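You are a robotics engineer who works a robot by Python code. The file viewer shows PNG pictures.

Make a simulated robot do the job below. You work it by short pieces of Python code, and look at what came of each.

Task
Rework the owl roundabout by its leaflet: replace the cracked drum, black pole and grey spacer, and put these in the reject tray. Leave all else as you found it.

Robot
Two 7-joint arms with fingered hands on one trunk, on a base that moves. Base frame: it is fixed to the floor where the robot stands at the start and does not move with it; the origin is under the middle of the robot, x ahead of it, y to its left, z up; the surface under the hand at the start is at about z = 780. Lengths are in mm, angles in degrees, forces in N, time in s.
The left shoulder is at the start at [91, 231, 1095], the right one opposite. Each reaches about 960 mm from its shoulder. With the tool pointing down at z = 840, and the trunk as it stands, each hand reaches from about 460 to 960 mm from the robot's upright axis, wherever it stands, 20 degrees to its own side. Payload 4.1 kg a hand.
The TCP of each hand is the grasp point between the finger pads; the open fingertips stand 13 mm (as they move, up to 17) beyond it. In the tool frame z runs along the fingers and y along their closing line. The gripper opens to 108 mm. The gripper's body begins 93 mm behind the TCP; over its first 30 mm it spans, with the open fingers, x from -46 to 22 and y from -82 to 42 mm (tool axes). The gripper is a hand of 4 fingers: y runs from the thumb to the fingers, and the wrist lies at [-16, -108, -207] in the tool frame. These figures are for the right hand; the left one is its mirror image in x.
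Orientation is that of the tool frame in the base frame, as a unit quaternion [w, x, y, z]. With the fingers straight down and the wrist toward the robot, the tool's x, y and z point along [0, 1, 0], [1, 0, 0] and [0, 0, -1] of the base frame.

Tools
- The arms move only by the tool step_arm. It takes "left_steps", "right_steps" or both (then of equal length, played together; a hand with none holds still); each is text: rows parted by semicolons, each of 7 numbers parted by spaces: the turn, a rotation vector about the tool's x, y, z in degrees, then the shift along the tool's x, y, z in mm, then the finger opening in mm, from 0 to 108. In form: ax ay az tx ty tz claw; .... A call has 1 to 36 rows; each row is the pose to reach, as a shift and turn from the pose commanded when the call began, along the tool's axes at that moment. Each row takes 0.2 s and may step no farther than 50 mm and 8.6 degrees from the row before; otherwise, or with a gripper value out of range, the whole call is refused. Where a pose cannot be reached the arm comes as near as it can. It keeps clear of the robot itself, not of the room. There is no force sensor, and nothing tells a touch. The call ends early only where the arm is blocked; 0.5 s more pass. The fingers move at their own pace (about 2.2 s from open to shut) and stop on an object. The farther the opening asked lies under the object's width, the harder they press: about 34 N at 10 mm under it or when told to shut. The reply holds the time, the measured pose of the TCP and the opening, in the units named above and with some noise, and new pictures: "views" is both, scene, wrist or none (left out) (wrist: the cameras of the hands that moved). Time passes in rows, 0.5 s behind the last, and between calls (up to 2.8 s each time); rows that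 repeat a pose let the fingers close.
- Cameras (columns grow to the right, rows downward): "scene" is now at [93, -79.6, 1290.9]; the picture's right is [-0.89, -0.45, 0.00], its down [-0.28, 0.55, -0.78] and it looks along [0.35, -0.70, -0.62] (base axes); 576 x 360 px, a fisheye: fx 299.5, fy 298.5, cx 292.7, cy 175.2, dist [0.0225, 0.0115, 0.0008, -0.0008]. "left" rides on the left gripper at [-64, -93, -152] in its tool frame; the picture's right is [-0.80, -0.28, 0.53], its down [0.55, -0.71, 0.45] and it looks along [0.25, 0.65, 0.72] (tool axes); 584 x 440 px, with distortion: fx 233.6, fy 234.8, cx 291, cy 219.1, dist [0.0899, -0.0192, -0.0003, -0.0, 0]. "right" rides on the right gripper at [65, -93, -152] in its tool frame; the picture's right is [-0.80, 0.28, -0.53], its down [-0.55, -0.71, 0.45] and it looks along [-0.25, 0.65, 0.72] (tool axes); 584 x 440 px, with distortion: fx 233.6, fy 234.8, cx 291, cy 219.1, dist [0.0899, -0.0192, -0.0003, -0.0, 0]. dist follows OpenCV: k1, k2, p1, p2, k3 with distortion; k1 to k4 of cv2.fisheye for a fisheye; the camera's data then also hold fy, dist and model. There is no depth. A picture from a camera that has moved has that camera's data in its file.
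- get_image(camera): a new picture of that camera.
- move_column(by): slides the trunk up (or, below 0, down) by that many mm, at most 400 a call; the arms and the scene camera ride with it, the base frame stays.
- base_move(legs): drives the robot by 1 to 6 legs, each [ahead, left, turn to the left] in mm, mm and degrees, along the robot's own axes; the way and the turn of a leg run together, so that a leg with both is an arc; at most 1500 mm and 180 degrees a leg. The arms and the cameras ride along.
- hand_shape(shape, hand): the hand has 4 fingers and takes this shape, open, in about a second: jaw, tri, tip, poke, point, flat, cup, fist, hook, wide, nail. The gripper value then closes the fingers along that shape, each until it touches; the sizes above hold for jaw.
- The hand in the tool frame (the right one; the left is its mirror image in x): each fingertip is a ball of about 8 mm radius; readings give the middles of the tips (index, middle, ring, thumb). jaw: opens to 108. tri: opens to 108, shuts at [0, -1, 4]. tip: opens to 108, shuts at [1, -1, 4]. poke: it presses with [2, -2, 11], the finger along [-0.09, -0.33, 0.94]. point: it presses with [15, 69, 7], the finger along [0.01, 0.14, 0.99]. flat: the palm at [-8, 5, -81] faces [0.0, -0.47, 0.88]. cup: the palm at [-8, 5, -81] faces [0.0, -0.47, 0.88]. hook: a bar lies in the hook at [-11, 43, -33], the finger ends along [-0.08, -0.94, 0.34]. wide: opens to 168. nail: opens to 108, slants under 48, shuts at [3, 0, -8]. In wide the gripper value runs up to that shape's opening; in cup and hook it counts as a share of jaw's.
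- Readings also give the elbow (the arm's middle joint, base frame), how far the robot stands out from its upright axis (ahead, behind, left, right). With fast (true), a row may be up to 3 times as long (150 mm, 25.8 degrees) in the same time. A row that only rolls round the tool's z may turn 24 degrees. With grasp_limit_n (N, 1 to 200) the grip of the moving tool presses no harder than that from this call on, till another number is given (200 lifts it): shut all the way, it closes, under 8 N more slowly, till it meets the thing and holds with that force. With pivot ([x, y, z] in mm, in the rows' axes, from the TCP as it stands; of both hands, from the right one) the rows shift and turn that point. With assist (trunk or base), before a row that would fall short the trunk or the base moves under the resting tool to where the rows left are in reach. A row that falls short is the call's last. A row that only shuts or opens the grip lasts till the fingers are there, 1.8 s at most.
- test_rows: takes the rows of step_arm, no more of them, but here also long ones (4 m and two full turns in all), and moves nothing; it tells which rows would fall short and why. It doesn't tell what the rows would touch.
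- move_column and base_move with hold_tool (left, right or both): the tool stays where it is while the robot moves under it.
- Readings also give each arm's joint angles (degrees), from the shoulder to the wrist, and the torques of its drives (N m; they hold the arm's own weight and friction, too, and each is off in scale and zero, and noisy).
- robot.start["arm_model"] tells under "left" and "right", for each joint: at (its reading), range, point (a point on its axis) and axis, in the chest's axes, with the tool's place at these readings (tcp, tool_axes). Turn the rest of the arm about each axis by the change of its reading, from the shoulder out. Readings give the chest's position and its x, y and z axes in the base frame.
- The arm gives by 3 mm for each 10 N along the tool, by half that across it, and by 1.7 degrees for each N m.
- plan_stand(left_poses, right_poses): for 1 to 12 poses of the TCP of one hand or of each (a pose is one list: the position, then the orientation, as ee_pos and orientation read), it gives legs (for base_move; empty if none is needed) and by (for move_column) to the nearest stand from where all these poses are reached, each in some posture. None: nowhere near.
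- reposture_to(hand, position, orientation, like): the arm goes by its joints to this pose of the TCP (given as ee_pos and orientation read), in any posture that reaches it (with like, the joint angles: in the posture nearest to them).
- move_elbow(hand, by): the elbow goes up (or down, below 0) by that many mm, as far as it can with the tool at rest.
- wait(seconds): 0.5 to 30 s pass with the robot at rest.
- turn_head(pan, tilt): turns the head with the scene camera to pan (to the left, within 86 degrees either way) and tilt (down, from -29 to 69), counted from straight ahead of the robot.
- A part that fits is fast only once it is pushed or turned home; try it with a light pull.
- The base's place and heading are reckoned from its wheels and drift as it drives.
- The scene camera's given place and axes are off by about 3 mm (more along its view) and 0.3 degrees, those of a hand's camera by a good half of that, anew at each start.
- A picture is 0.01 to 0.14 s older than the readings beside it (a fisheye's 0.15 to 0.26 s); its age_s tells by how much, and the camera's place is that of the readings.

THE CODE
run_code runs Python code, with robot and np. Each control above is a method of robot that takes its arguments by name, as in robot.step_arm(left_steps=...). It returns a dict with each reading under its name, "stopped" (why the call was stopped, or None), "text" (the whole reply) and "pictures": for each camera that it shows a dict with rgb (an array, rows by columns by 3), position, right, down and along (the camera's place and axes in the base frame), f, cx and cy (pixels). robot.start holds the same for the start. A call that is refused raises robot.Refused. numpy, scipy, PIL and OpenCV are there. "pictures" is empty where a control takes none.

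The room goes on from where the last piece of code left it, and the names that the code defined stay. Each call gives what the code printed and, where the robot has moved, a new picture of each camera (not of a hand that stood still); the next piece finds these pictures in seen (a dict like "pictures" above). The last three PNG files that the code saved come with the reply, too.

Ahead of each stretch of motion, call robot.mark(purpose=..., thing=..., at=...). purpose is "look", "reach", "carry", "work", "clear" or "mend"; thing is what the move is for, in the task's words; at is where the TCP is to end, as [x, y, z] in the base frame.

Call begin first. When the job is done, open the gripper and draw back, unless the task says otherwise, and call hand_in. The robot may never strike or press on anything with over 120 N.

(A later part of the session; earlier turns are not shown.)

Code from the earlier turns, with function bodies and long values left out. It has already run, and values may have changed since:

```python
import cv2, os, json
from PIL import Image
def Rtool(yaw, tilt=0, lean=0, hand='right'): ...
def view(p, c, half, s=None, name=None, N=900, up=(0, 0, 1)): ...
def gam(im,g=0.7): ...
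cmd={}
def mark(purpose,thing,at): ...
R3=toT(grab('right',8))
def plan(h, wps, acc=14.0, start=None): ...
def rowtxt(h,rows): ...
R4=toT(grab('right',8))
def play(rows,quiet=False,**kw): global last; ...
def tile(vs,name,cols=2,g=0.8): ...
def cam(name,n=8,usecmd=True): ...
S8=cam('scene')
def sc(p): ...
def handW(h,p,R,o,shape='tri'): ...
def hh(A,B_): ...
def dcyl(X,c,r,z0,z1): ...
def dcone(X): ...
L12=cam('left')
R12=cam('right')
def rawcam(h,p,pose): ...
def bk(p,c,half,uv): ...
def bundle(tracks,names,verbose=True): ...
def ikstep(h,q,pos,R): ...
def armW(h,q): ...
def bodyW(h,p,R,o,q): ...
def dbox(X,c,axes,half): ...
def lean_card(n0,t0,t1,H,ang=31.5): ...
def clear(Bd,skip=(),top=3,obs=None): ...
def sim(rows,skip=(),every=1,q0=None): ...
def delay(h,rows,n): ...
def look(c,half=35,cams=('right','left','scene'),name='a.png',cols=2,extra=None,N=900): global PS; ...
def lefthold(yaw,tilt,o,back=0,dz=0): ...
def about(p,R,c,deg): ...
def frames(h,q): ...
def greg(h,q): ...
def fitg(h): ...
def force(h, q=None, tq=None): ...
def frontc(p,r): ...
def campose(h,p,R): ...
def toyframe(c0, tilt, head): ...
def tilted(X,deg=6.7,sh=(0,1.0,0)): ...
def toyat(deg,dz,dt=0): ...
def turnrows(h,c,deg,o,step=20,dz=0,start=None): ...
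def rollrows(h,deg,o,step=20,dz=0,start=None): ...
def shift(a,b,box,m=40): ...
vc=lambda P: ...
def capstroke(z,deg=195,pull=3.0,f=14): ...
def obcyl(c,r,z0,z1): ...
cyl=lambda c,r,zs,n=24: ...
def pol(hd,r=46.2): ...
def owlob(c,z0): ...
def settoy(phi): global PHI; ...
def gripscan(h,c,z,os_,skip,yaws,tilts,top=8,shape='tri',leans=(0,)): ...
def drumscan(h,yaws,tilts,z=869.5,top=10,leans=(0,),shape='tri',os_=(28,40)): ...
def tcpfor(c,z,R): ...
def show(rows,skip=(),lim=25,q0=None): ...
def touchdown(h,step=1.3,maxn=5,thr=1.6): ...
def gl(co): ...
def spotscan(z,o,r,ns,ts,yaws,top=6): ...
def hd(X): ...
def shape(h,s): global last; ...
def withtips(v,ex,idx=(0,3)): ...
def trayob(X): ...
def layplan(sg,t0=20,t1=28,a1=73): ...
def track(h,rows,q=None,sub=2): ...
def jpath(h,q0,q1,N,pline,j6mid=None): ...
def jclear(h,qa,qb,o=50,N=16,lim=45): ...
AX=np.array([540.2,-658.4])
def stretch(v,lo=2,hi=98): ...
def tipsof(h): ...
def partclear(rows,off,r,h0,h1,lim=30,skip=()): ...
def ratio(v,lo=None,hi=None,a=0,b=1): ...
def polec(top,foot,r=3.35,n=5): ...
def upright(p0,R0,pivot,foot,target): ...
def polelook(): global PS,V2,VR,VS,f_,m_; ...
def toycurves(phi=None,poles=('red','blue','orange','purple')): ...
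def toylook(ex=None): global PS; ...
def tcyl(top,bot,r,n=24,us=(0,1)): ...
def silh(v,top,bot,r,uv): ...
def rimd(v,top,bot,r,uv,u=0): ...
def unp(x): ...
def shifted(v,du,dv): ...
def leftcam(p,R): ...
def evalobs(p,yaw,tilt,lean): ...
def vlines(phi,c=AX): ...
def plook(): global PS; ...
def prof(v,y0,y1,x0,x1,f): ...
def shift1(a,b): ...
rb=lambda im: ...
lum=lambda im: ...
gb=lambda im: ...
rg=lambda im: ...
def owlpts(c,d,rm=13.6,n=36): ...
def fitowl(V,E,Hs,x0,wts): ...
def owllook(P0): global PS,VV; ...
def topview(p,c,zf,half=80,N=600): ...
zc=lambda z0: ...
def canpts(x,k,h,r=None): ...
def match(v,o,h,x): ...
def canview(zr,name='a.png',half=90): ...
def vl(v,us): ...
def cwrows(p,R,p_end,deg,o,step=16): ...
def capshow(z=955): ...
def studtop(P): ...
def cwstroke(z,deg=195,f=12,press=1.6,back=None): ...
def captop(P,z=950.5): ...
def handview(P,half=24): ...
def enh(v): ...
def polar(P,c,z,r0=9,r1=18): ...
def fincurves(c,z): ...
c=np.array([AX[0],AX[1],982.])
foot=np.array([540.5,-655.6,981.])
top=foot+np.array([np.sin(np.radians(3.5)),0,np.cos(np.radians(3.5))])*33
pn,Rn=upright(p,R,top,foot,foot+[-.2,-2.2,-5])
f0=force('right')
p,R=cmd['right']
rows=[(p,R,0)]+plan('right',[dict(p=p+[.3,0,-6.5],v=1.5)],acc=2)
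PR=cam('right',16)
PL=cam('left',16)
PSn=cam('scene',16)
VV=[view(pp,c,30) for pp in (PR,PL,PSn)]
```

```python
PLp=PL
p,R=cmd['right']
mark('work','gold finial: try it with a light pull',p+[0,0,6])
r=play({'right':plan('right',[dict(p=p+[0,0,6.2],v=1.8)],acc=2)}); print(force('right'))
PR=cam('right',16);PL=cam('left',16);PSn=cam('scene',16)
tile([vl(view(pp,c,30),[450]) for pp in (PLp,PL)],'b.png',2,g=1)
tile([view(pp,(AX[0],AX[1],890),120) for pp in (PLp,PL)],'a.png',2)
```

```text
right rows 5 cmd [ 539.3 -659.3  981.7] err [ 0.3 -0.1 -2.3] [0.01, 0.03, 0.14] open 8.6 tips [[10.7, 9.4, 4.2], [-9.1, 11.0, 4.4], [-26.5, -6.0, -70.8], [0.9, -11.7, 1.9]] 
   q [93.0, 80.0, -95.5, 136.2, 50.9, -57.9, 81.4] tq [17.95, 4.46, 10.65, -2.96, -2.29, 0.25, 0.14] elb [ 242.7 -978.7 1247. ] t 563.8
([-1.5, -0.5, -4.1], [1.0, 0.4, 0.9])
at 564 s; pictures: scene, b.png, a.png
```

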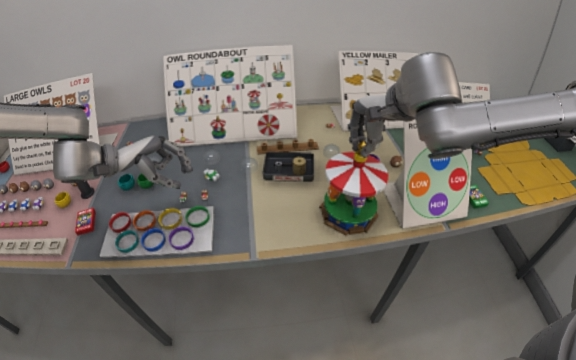

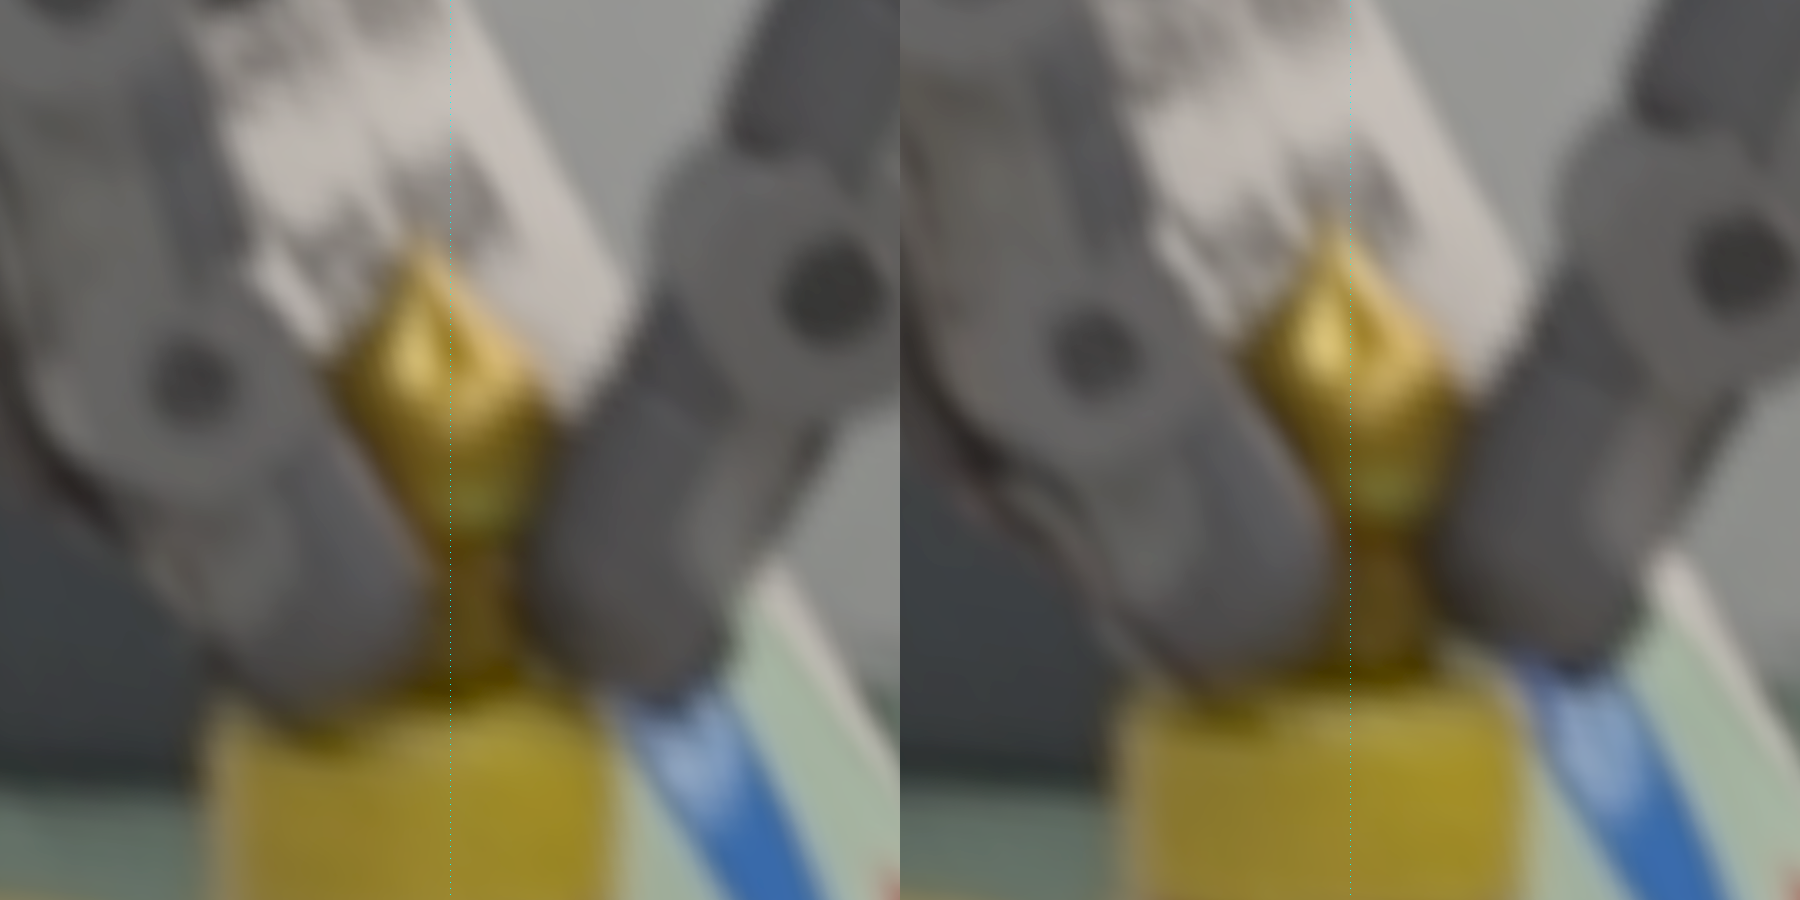

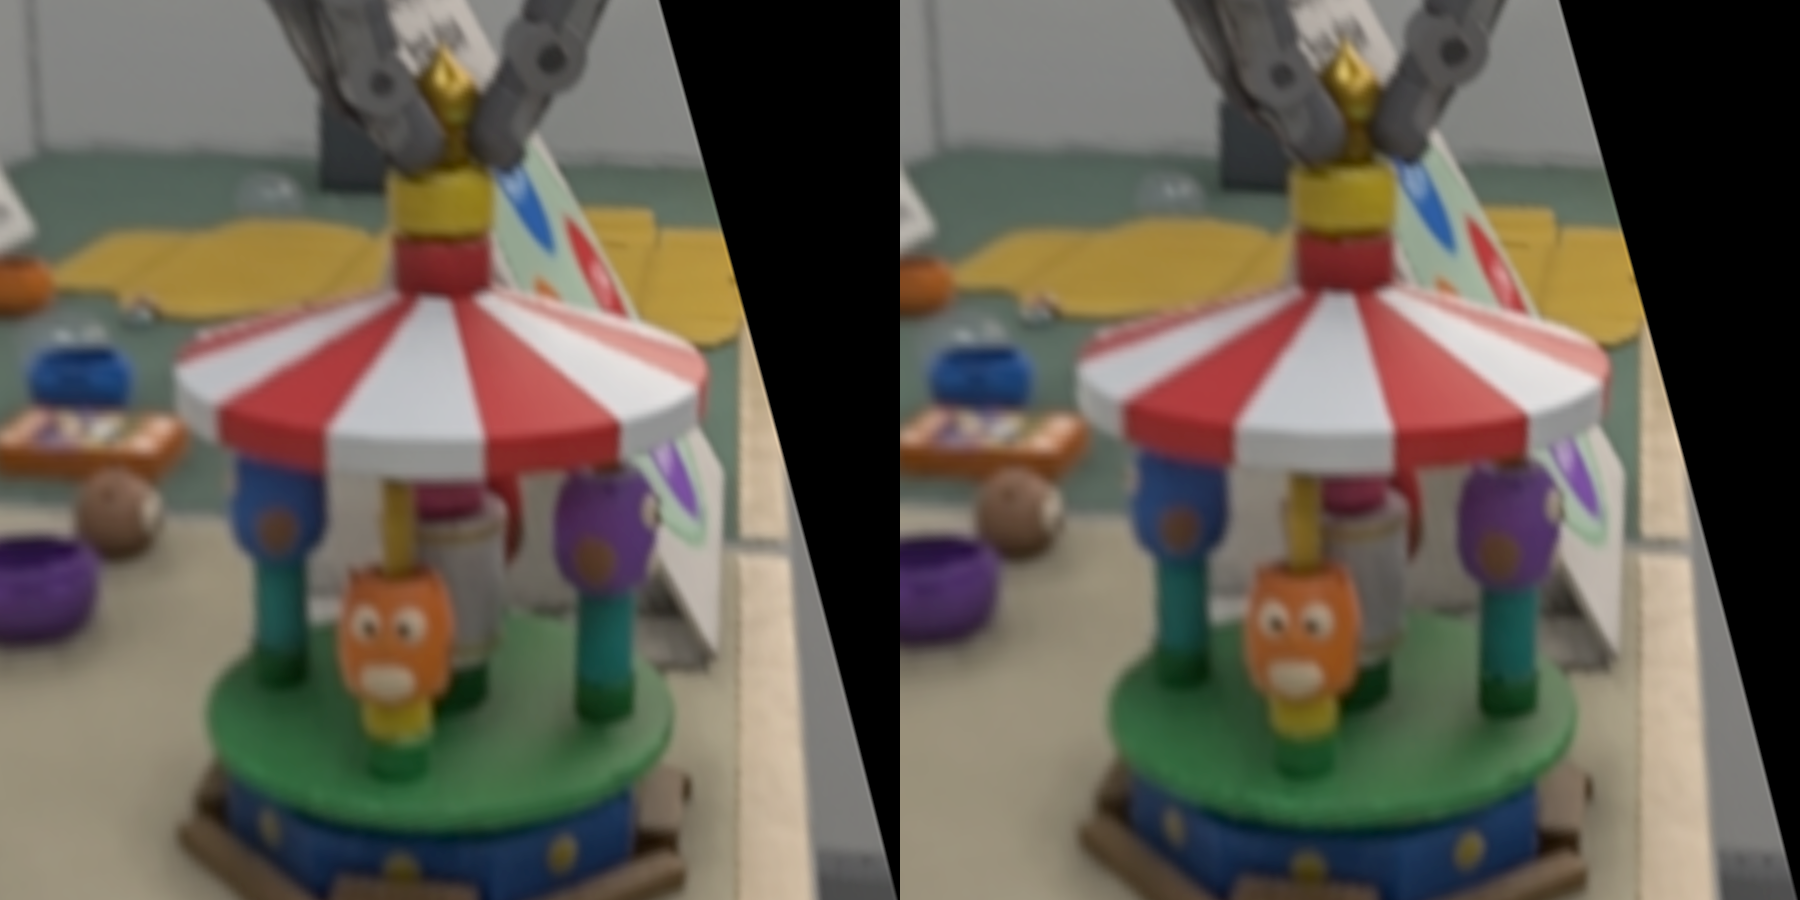

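```python
p,R=cmd['right']
mark('clear','gold finial',(540,-658.5,1030))
p1=p+[0,0,-3.8]
play({'right':[(p+[0,0,-1.3],R,0),(p+[0,0,-2.6],R,0),(p1,R,0),(p1,R,0)]}); print(force('right'))
play({'right':[(p1,R,20),(p1,R,38)]},quiet=True)
r=play({'right':plan('right',[dict(p=(540,-658.5,1030),R=Rtool(10),v=18,o=38)],acc=8)})
PR=cam('right',24);PL=cam('left',24);PSn=cam('scene',16)
c=np.array([AX[0],AX[1],975.])
tile([vl(view(pp,c,30),[450]) for pp in (PR,PL)],'b.png',2,g=1)
tile([view(pp,c,30) for pp in (R3,R4,R12,L12,PR,PL)],'a.png',3)
for pp in (R3,R4,R12,L12,PR,PL): print(np.degrees(np.arcsin(-view(pp,c,30,N=10)['along'][2])),np.linalg.norm(pp['position']-c))
```

```text
right rows 4 cmd [ 539.3 -659.3  977.9] err [0.9 1.7 0.9] [0.01, 0.03, 0.14] open 8.7 tips [[9.8, 8.2, 3.7], [-9.4, 9.7, 3.3], [-26.5, -6.0, -70.8], [0.9, -11.7, 1.9]] 
   q [92.7, 79.8, -95.4, 136.1, 50.5, -57.9, 81.7] tq [15.25, 3.75, 7.88, -3.05, -1.6, -0.21, 0.05] elb [ 246.  -981.3 1246.8] t 565.1
([-2.7, 0.5, 1.9], [1.0, 0.4, 0.9])
right rows 6 cmd [ 540.  -658.5 1030. ] err [-0.   0.7 -0.1] [0.19, -0.13, 0.22] open 39.6 tips [[9.6, 27.0, 3.5], [-9.0, 28.1, 3.9], [-26.5, -6.8, -59.7], [-2.0, -27.0, 3.8]] 
   q [99.9, 80.5, -92.2, 133.5, 66.8, -60.2, 73.8] tq [16.3, 2.24, 8.48, -3.56, -1.53, 0.09, 0.02] elb [ 239.6 -974.2 1276.1] t 568.6
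64.76928667301357 292.28430757427657
61.59603972255463 231.91946324132604
55.009148914797294 192.17933830251772
44.389851486586686 157.2696848451283
61.518525202083715 234.58948851724537
7.893588856549053 479.4985504062259
at 569 s; pictures: scene, right, b.png, a.png
```

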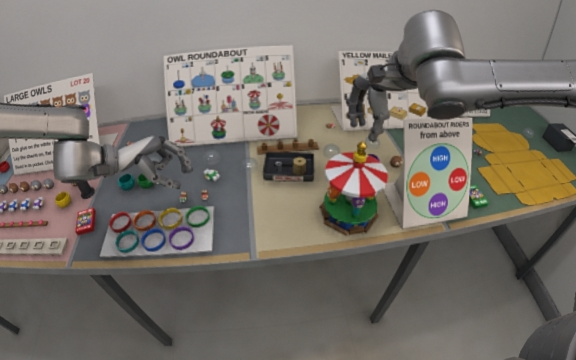

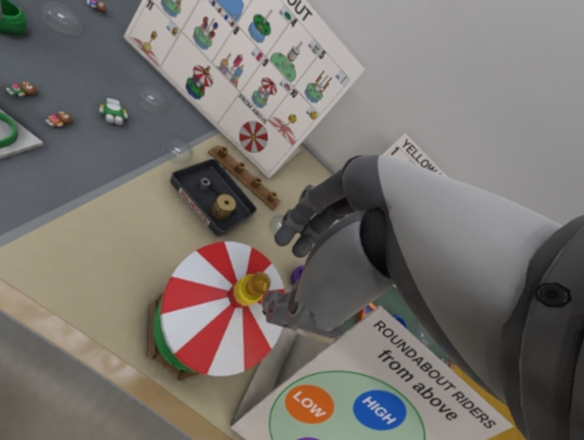

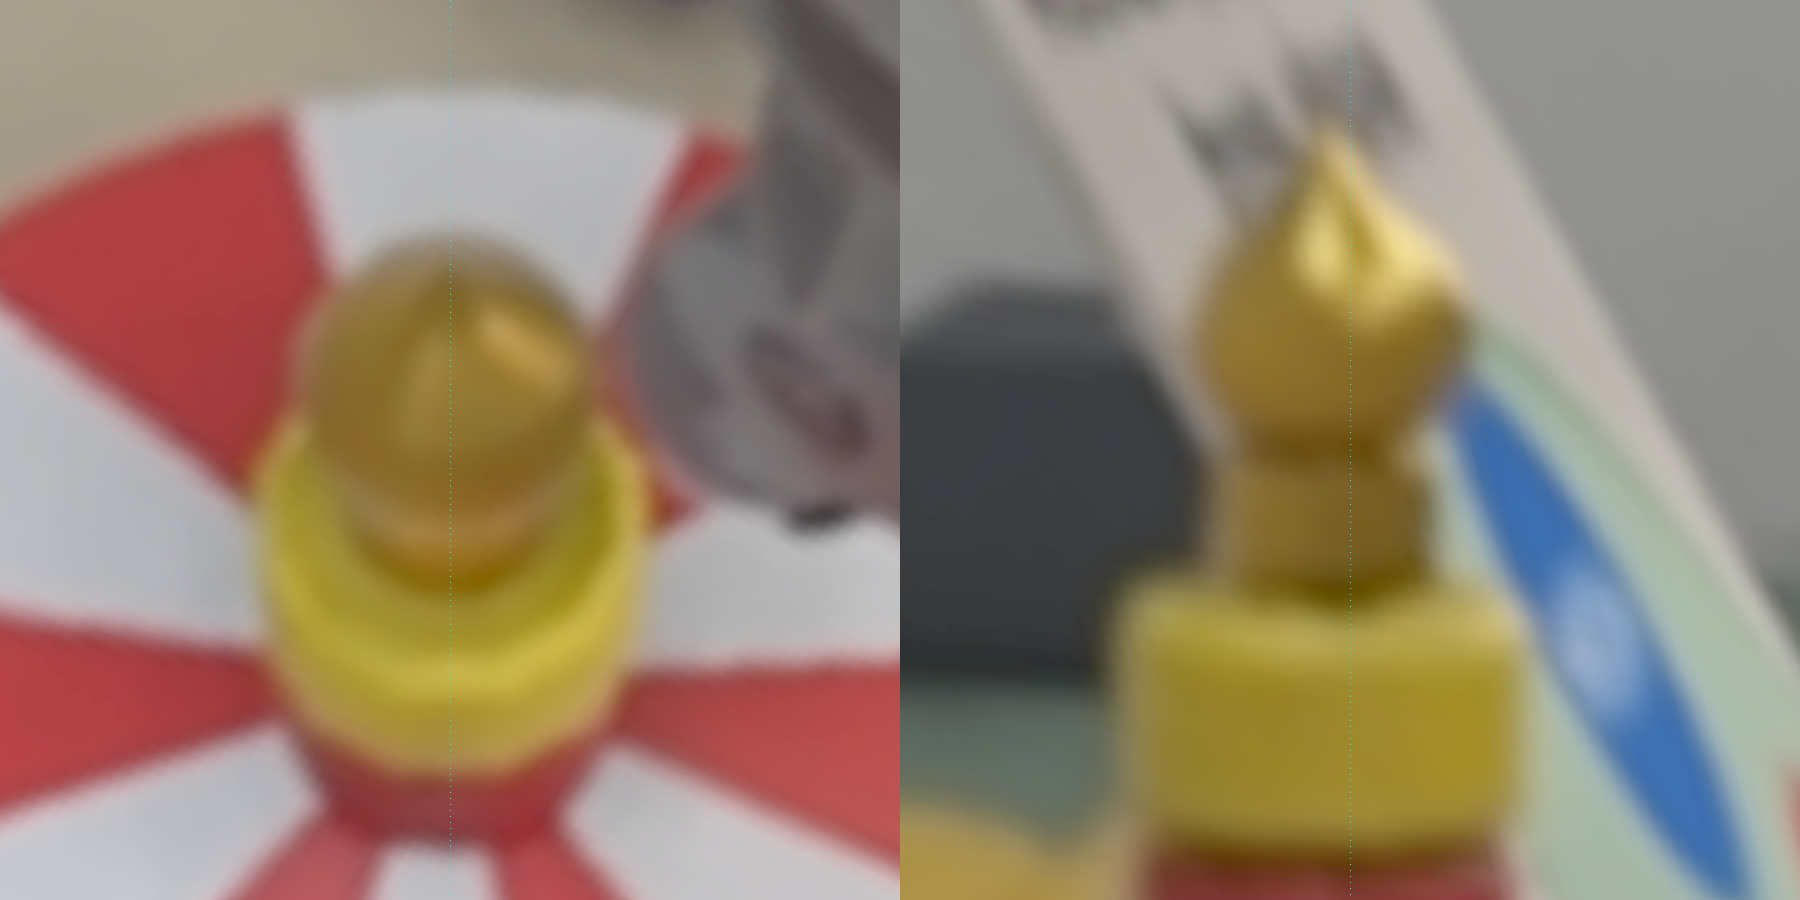

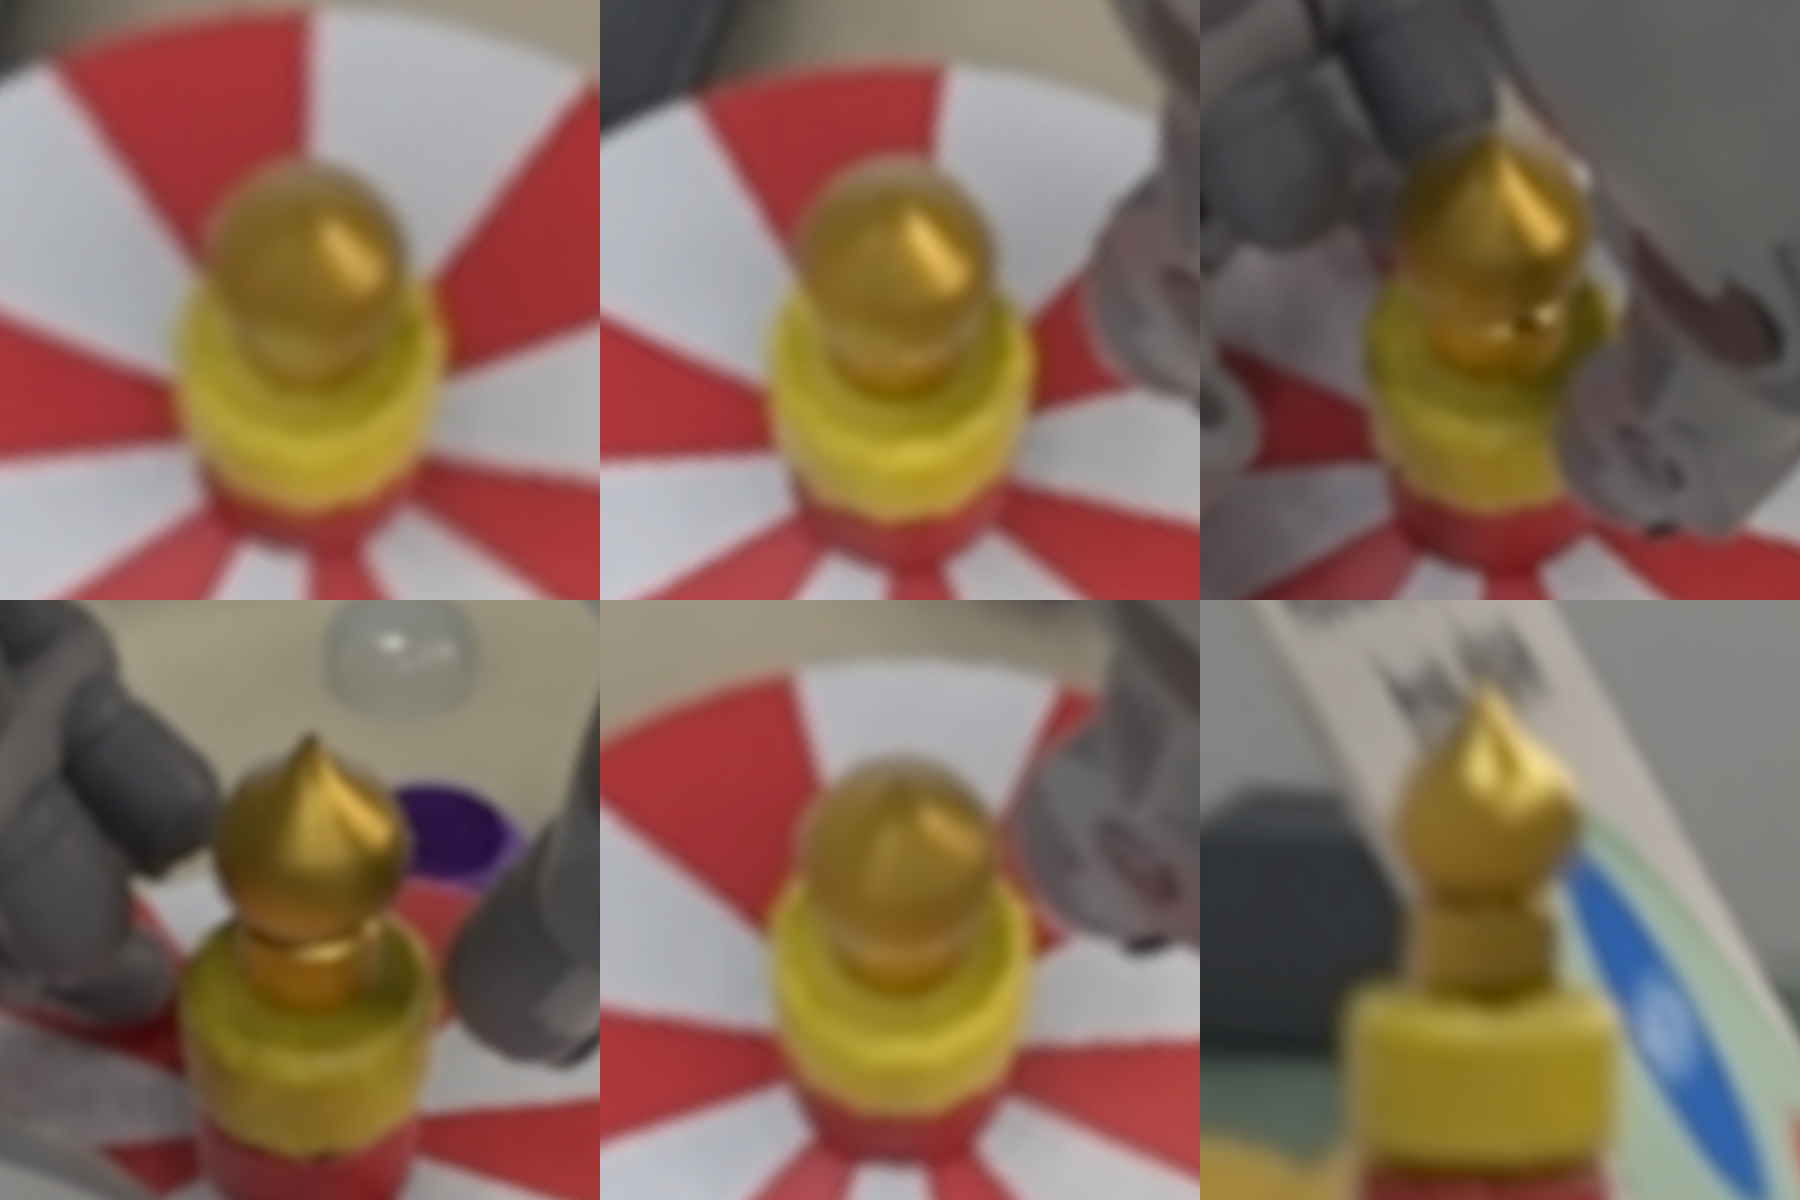

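```python
import matplotlib
```

```text
Traceback (most recent call last):
  File "code276", line 1, in <module>
    import matplotlib
ModuleNotFoundError: No module named 'matplotlib'
at 569 s; pictures: none, as the robot has not moved
```

```python
A=view(R4,c,30,N=900); Bv=view(PR,c,30,N=900)
a=gam(A['rgb'],.8); b=gam(Bv['rgb'],.8)
Image.fromarray(np.hstack([np.hstack([a[:,:450],b[:,450:]]),np.hstack([b[:,:450],a[:,450:]])])).save('a.png')
S0v=sc(S8)
im=np.vstack([cv2.resize(gam(S0v['rgb'],.85),None,fx=2.6,fy=2.6,interpolation=cv2.INTER_CUBIC)[100:780],cv2.resize(gam(PSn['rgb'],.85),None,fx=2.6,fy=2.6,interpolation=cv2.INTER_CUBIC)[100:780]])
Image.fromarray(im).save('b.png')
tile([view(PL,(AX[0],AX[1],885),125),view(PSn,(AX[0],AX[1],885),125),view(PR,(720,-530,795),90),view(PL,(720,-530,795),90)],'c.png',2)
```

```text
at 569 s; pictures: a.png, b.png, c.png
```

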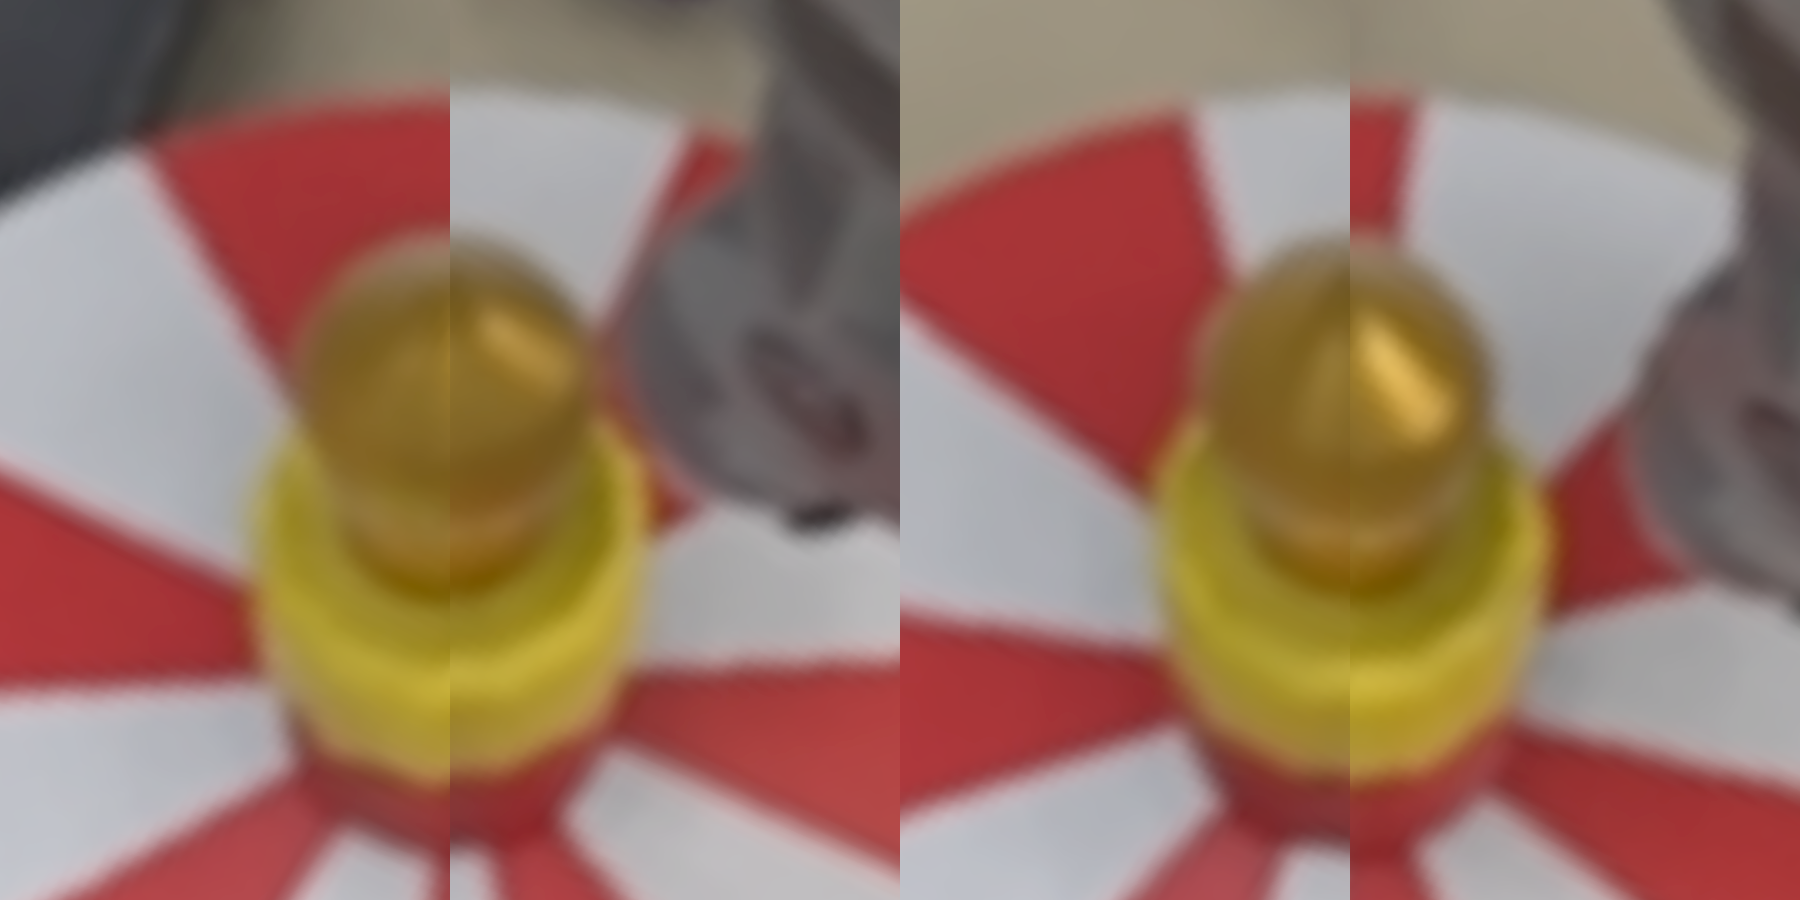

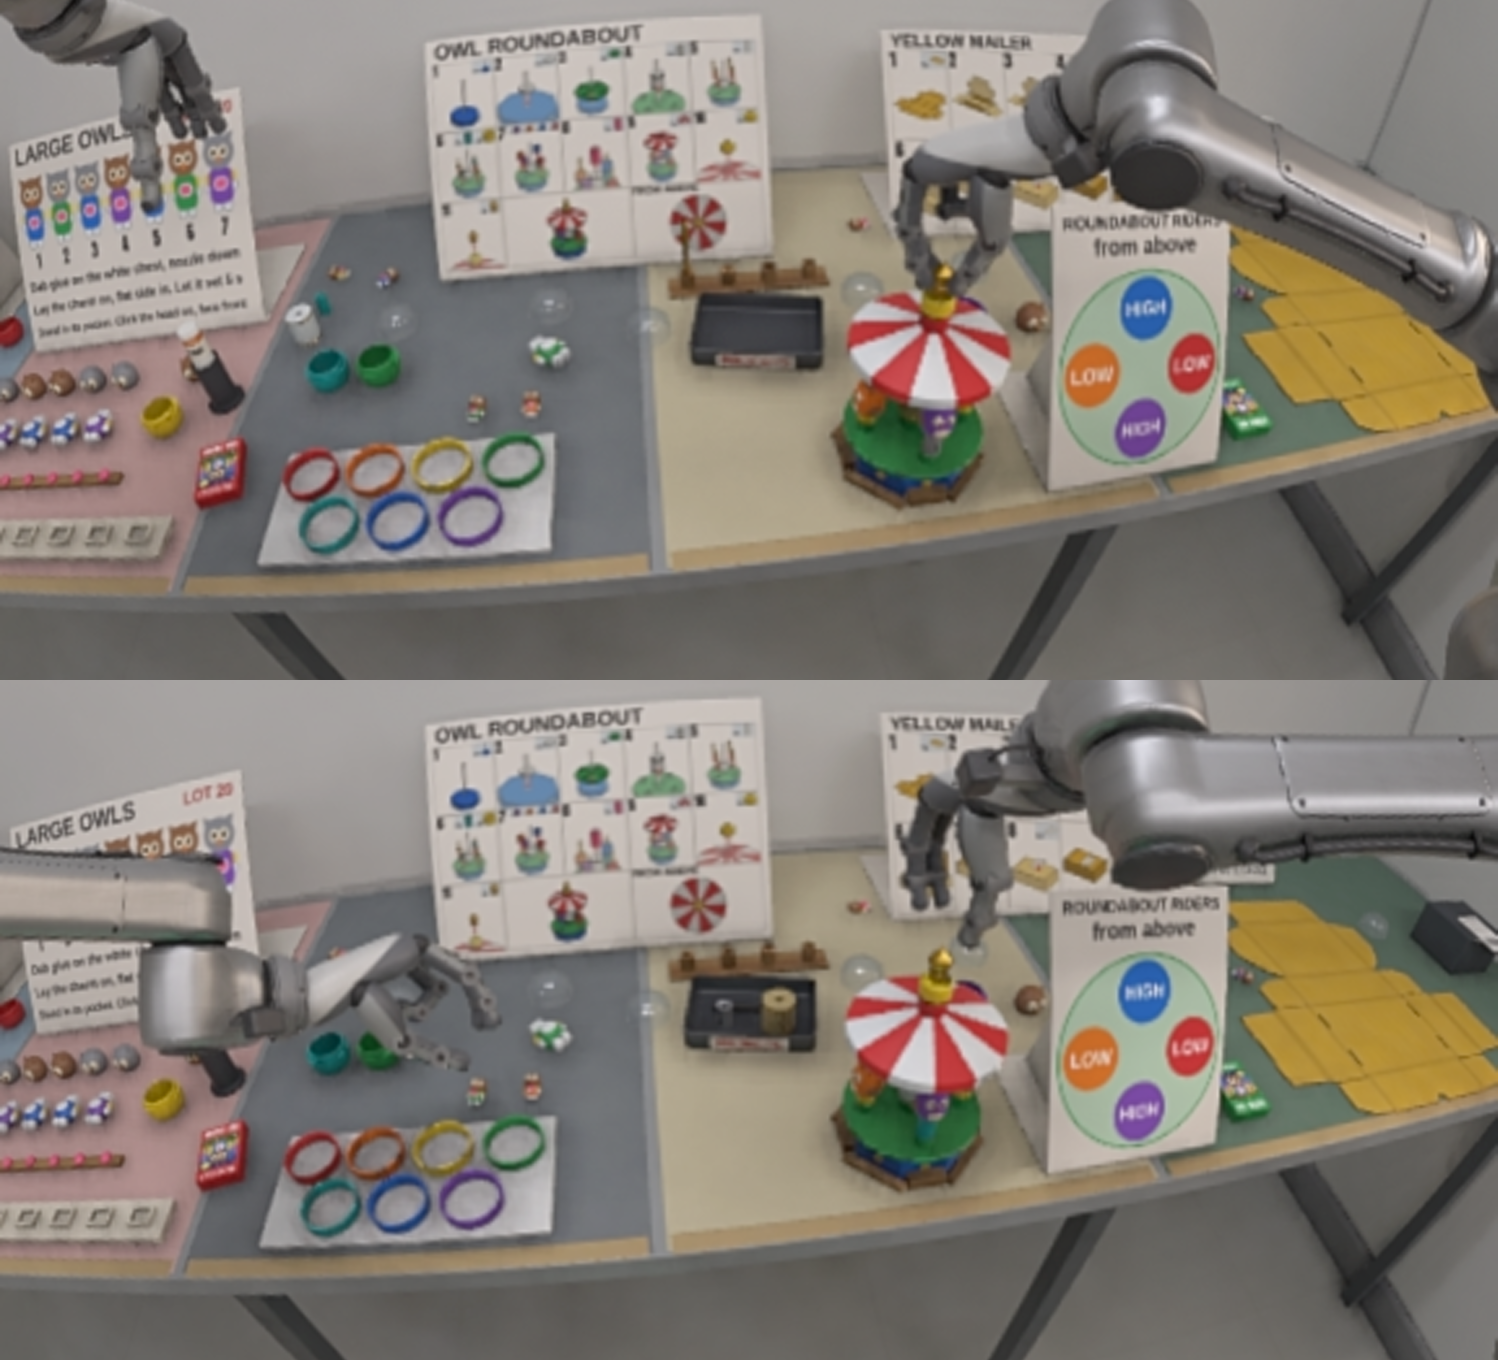

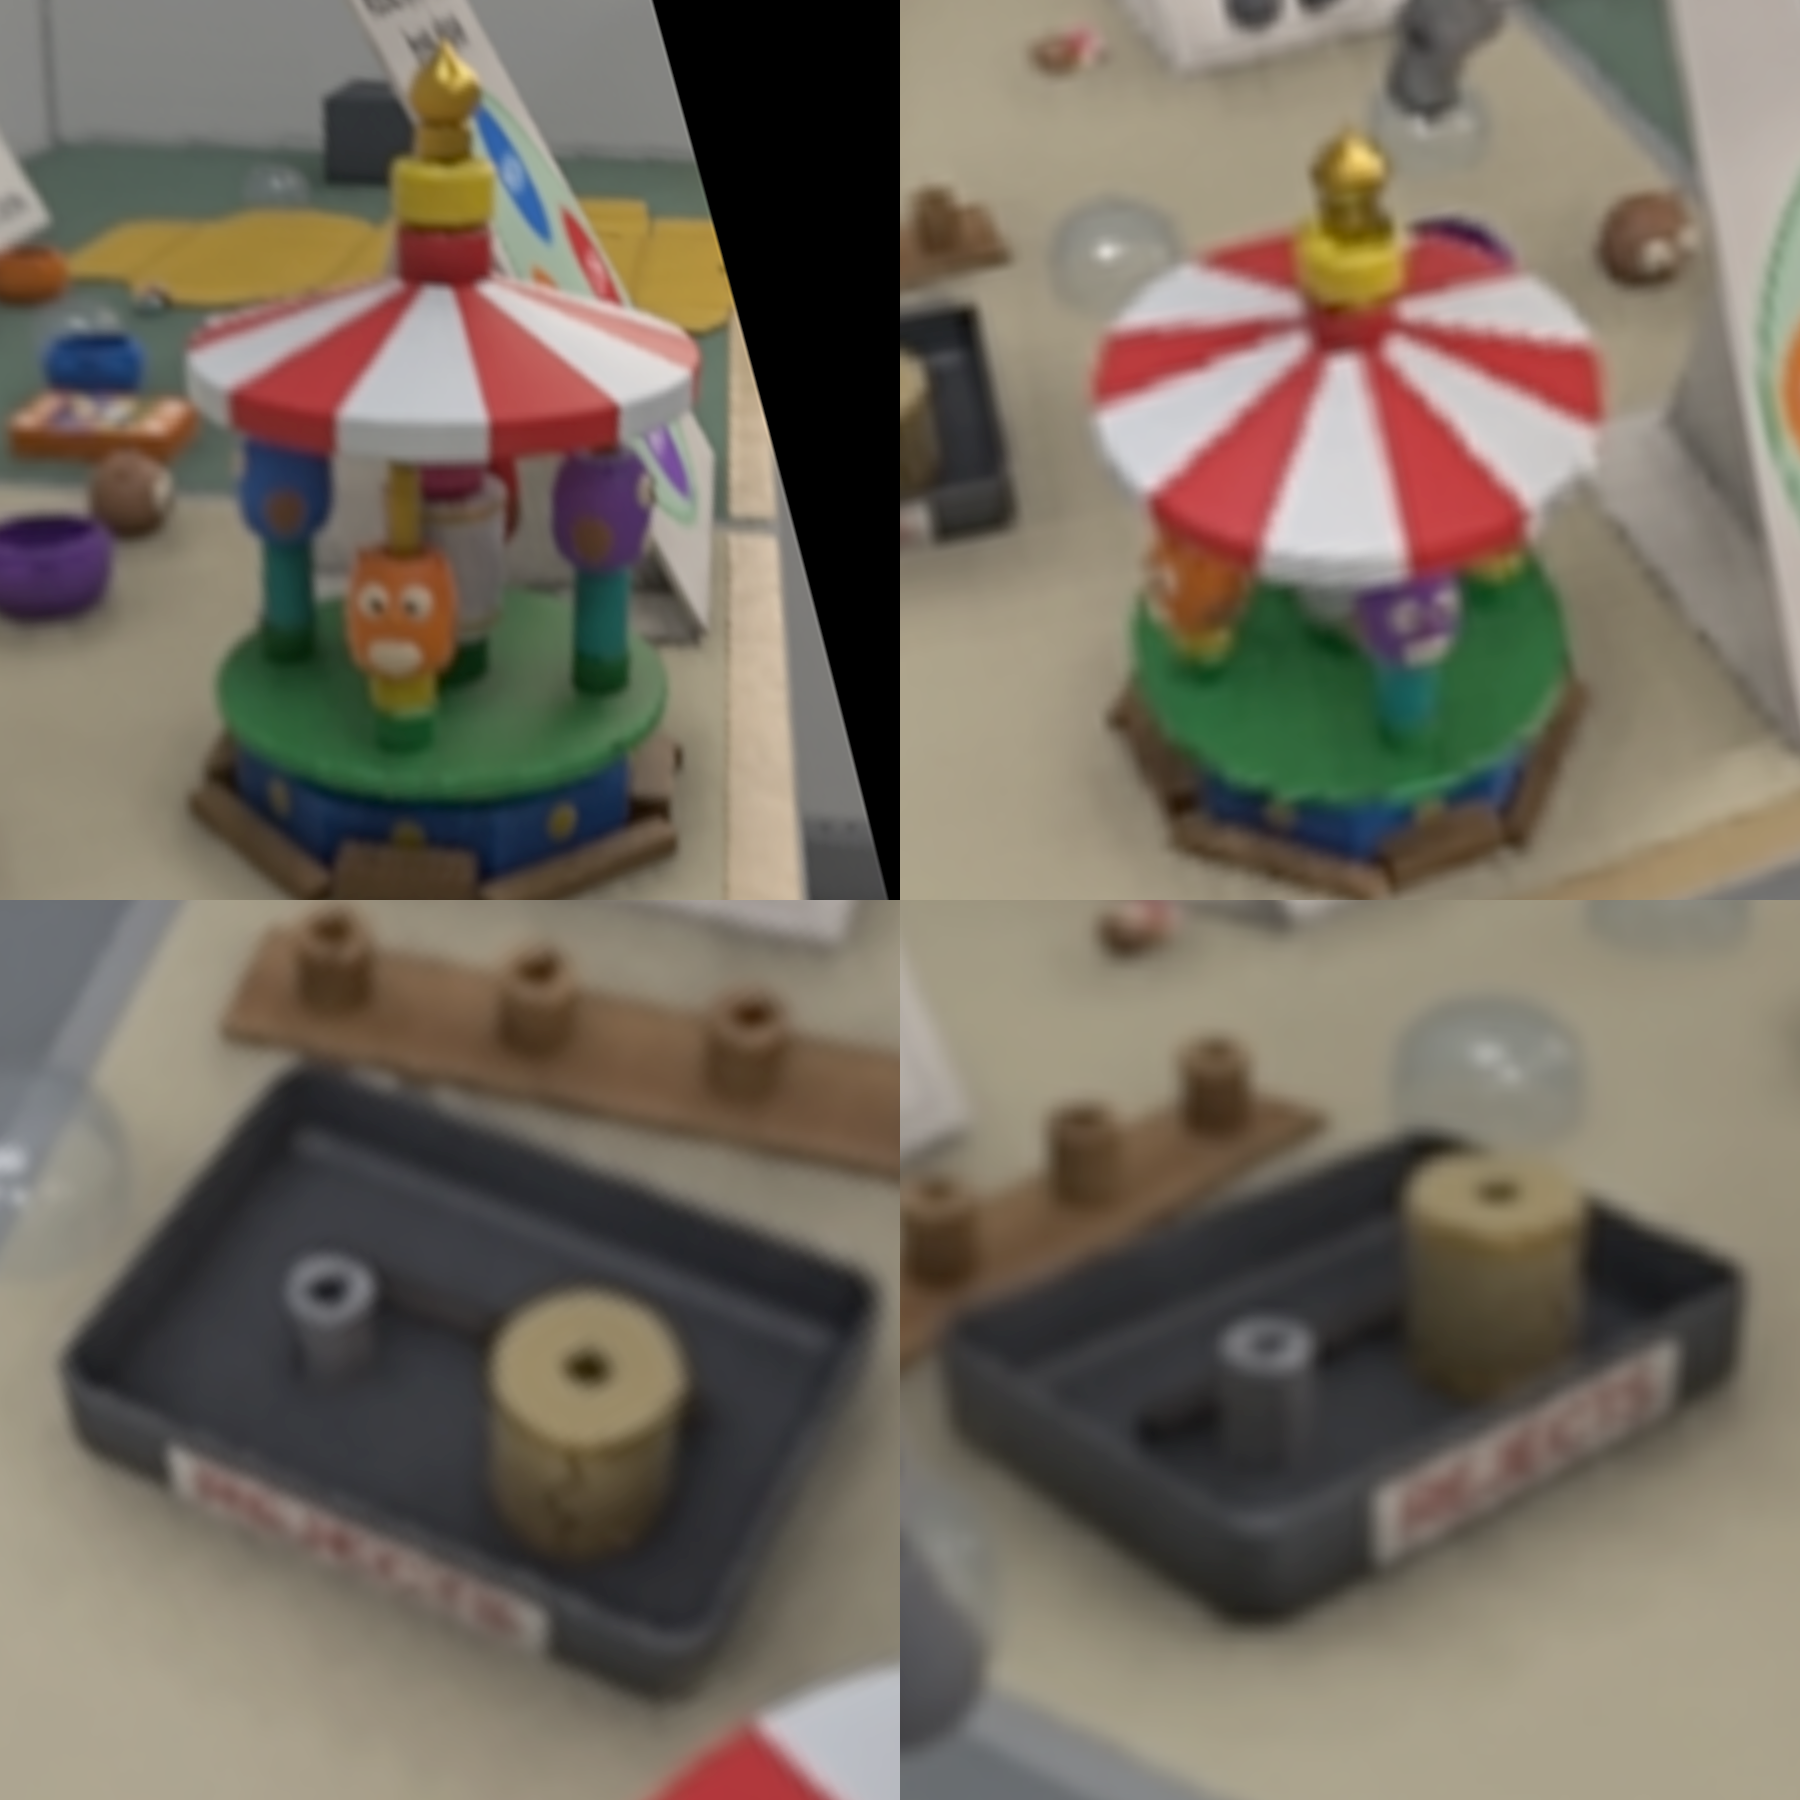

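```python
pr,Rr=cmd['right']; pl,Rl=cmd['left']
rowsR=plan('right',[dict(p=(540,-655,1060),v=25,b=15,o=70),dict(p=(515,-610,1120),R=Rtool(25),v=30,o=70)],acc=8)
rowsL=plan('left',[dict(p=pl+[-15,15,80],R=Rl,v=20,o=70)],acc=6)
N=max(len(rowsR),len(rowsL)); rowsR+=[rowsR[-1]]*(N-len(rowsR)); rowsL+=[rowsL[-1]]*(N-len(rowsL))
show({'right':rowsR,'left':rowsL},lim=40)
t=robot.test_rows(right_steps=rowtxt('right',rowsR),left_steps=rowtxt('left',rowsL))['text']; print(t)
if 'every row is in reach' in t and 'short' not in t:
    mark('clear','owl roundabout',(515,-610,1120))
    r=play({'right':rowsR,'left':rowsL})
    PR=cam('right',16);PL=cam('left',16);PSn=cam('scene',16)
    tile([view(pp,(AX[0],AX[1],885),130) for pp in (PR,PL,PSn)],'a.png',3)
```

```text
rows 9 arm-arm (301.2, 'indextip', 'indextip', 8)
  right [] q [110.8  79.5 -85.  130.3  88.7 -60.6  55.2] elb [ 235.2 -957.7 1310.1]
  left [] q [ 122.9   71.  -135.8  104.  -145.4  -20.7  -74.1] elb [ 260.1   39.  1338.8]
every row is in reach
left fingertips at the last pose, as now bent (base frame): [[505.0, -393.0, 1002.0], [519.0, -382.0, 994.0], [519.0, -319.0, 1029.0], [484.0, -360.0, 985.0]]
right fingertips at the last pose, as now bent (base frame): [[401.0, -688.0, 1116.0], [406.0, -707.0, 1116.0], [377.0, -732.0, 1180.0], [351.0, -712.0, 1117.0]]
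right rows 9 cmd [ 515. -610. 1120.] err [-0.4 -0.5  0. ] [-0.05, -0.1, 0.07] open 68.1 tips [[11.0, 42.3, 4.4], [-9.0, 41.9, 4.0], [-26.5, -6.8, -59.7], [-5.0, -42.8, 3.2]] 
   q [110.0, 79.6, -85.6, 131.2, 87.0, -60.2, 55.9] tq [14.59, 1.5, 8.39, -4.94, -1.63, 0.37, 0.09] elb [ 232.1 -959.  1317.1] t 571.1
left rows 9 cmd [ 565. -260.  995.] err [ 0.2 -0.9  0.1] [-0.04, 0.18, -0.1] open 72.5 tips [[-10.3, 41.6, 5.6], [8.9, 42.2, 4.0], [26.9, -8.0, -60.7], [4.4, -42.8, 3.1]] 
   q [120.5, 71.1, -134.1, 103.9, -145.2, -20.1, -75.4] tq [18.23, -1.55, 6.49, -3.65, 0.34, -0.2, 0.23] elb [ 262.1   41.9 1344.3] t 571.1
at 571 s; pictures: scene, right, left, a.png
```

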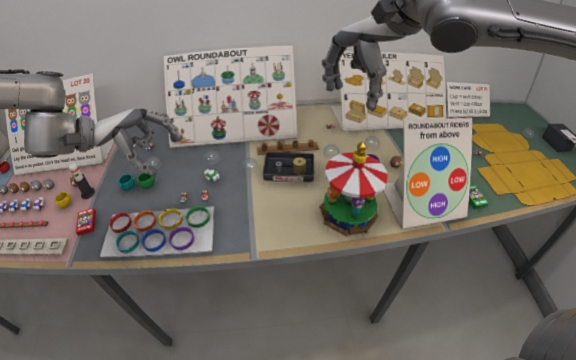

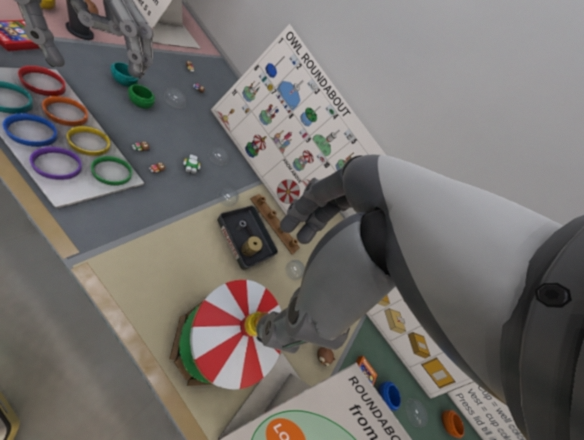

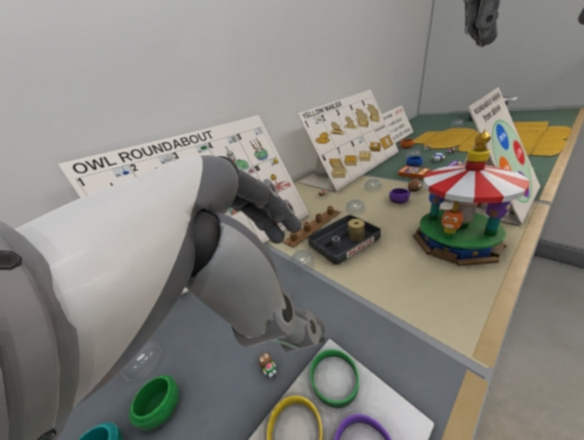

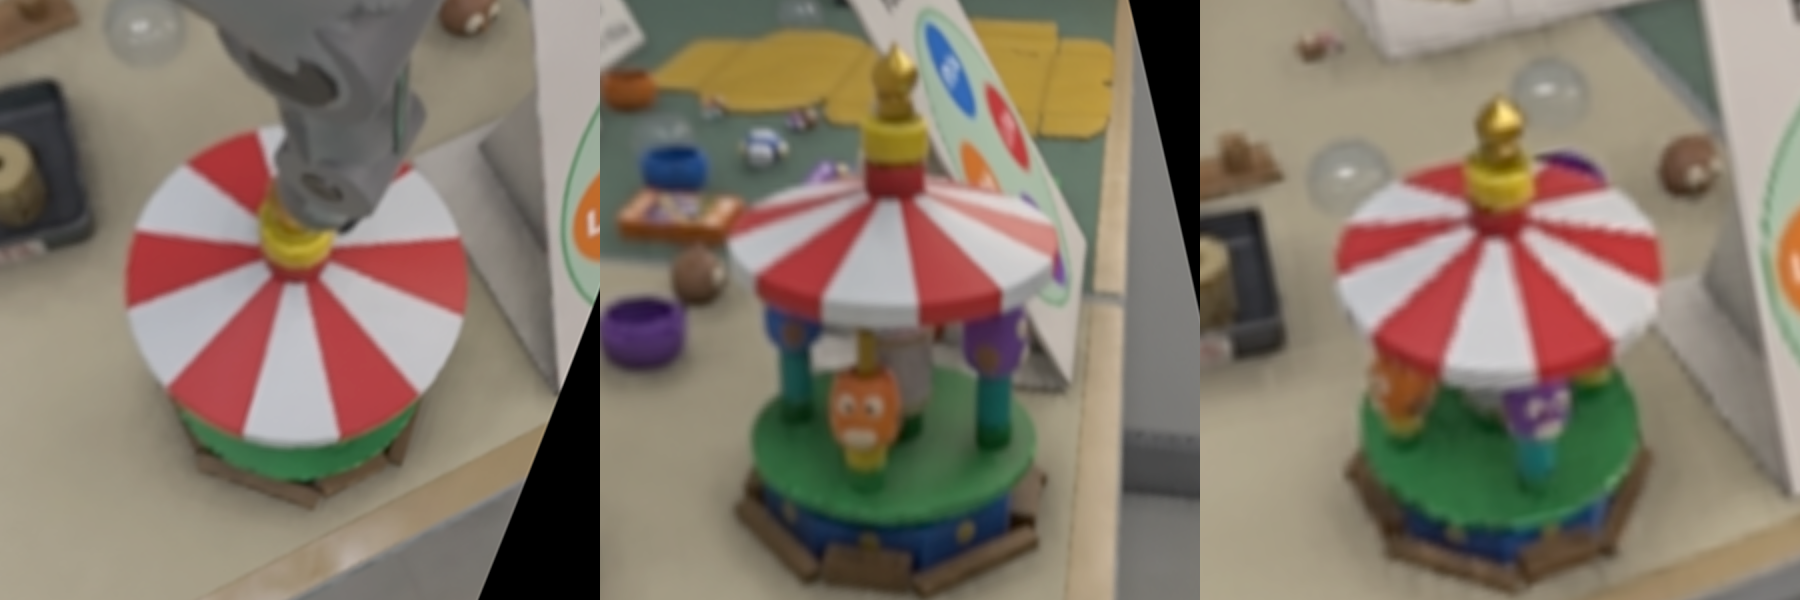

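Request:
hand_in()

```text
Handed in.
```

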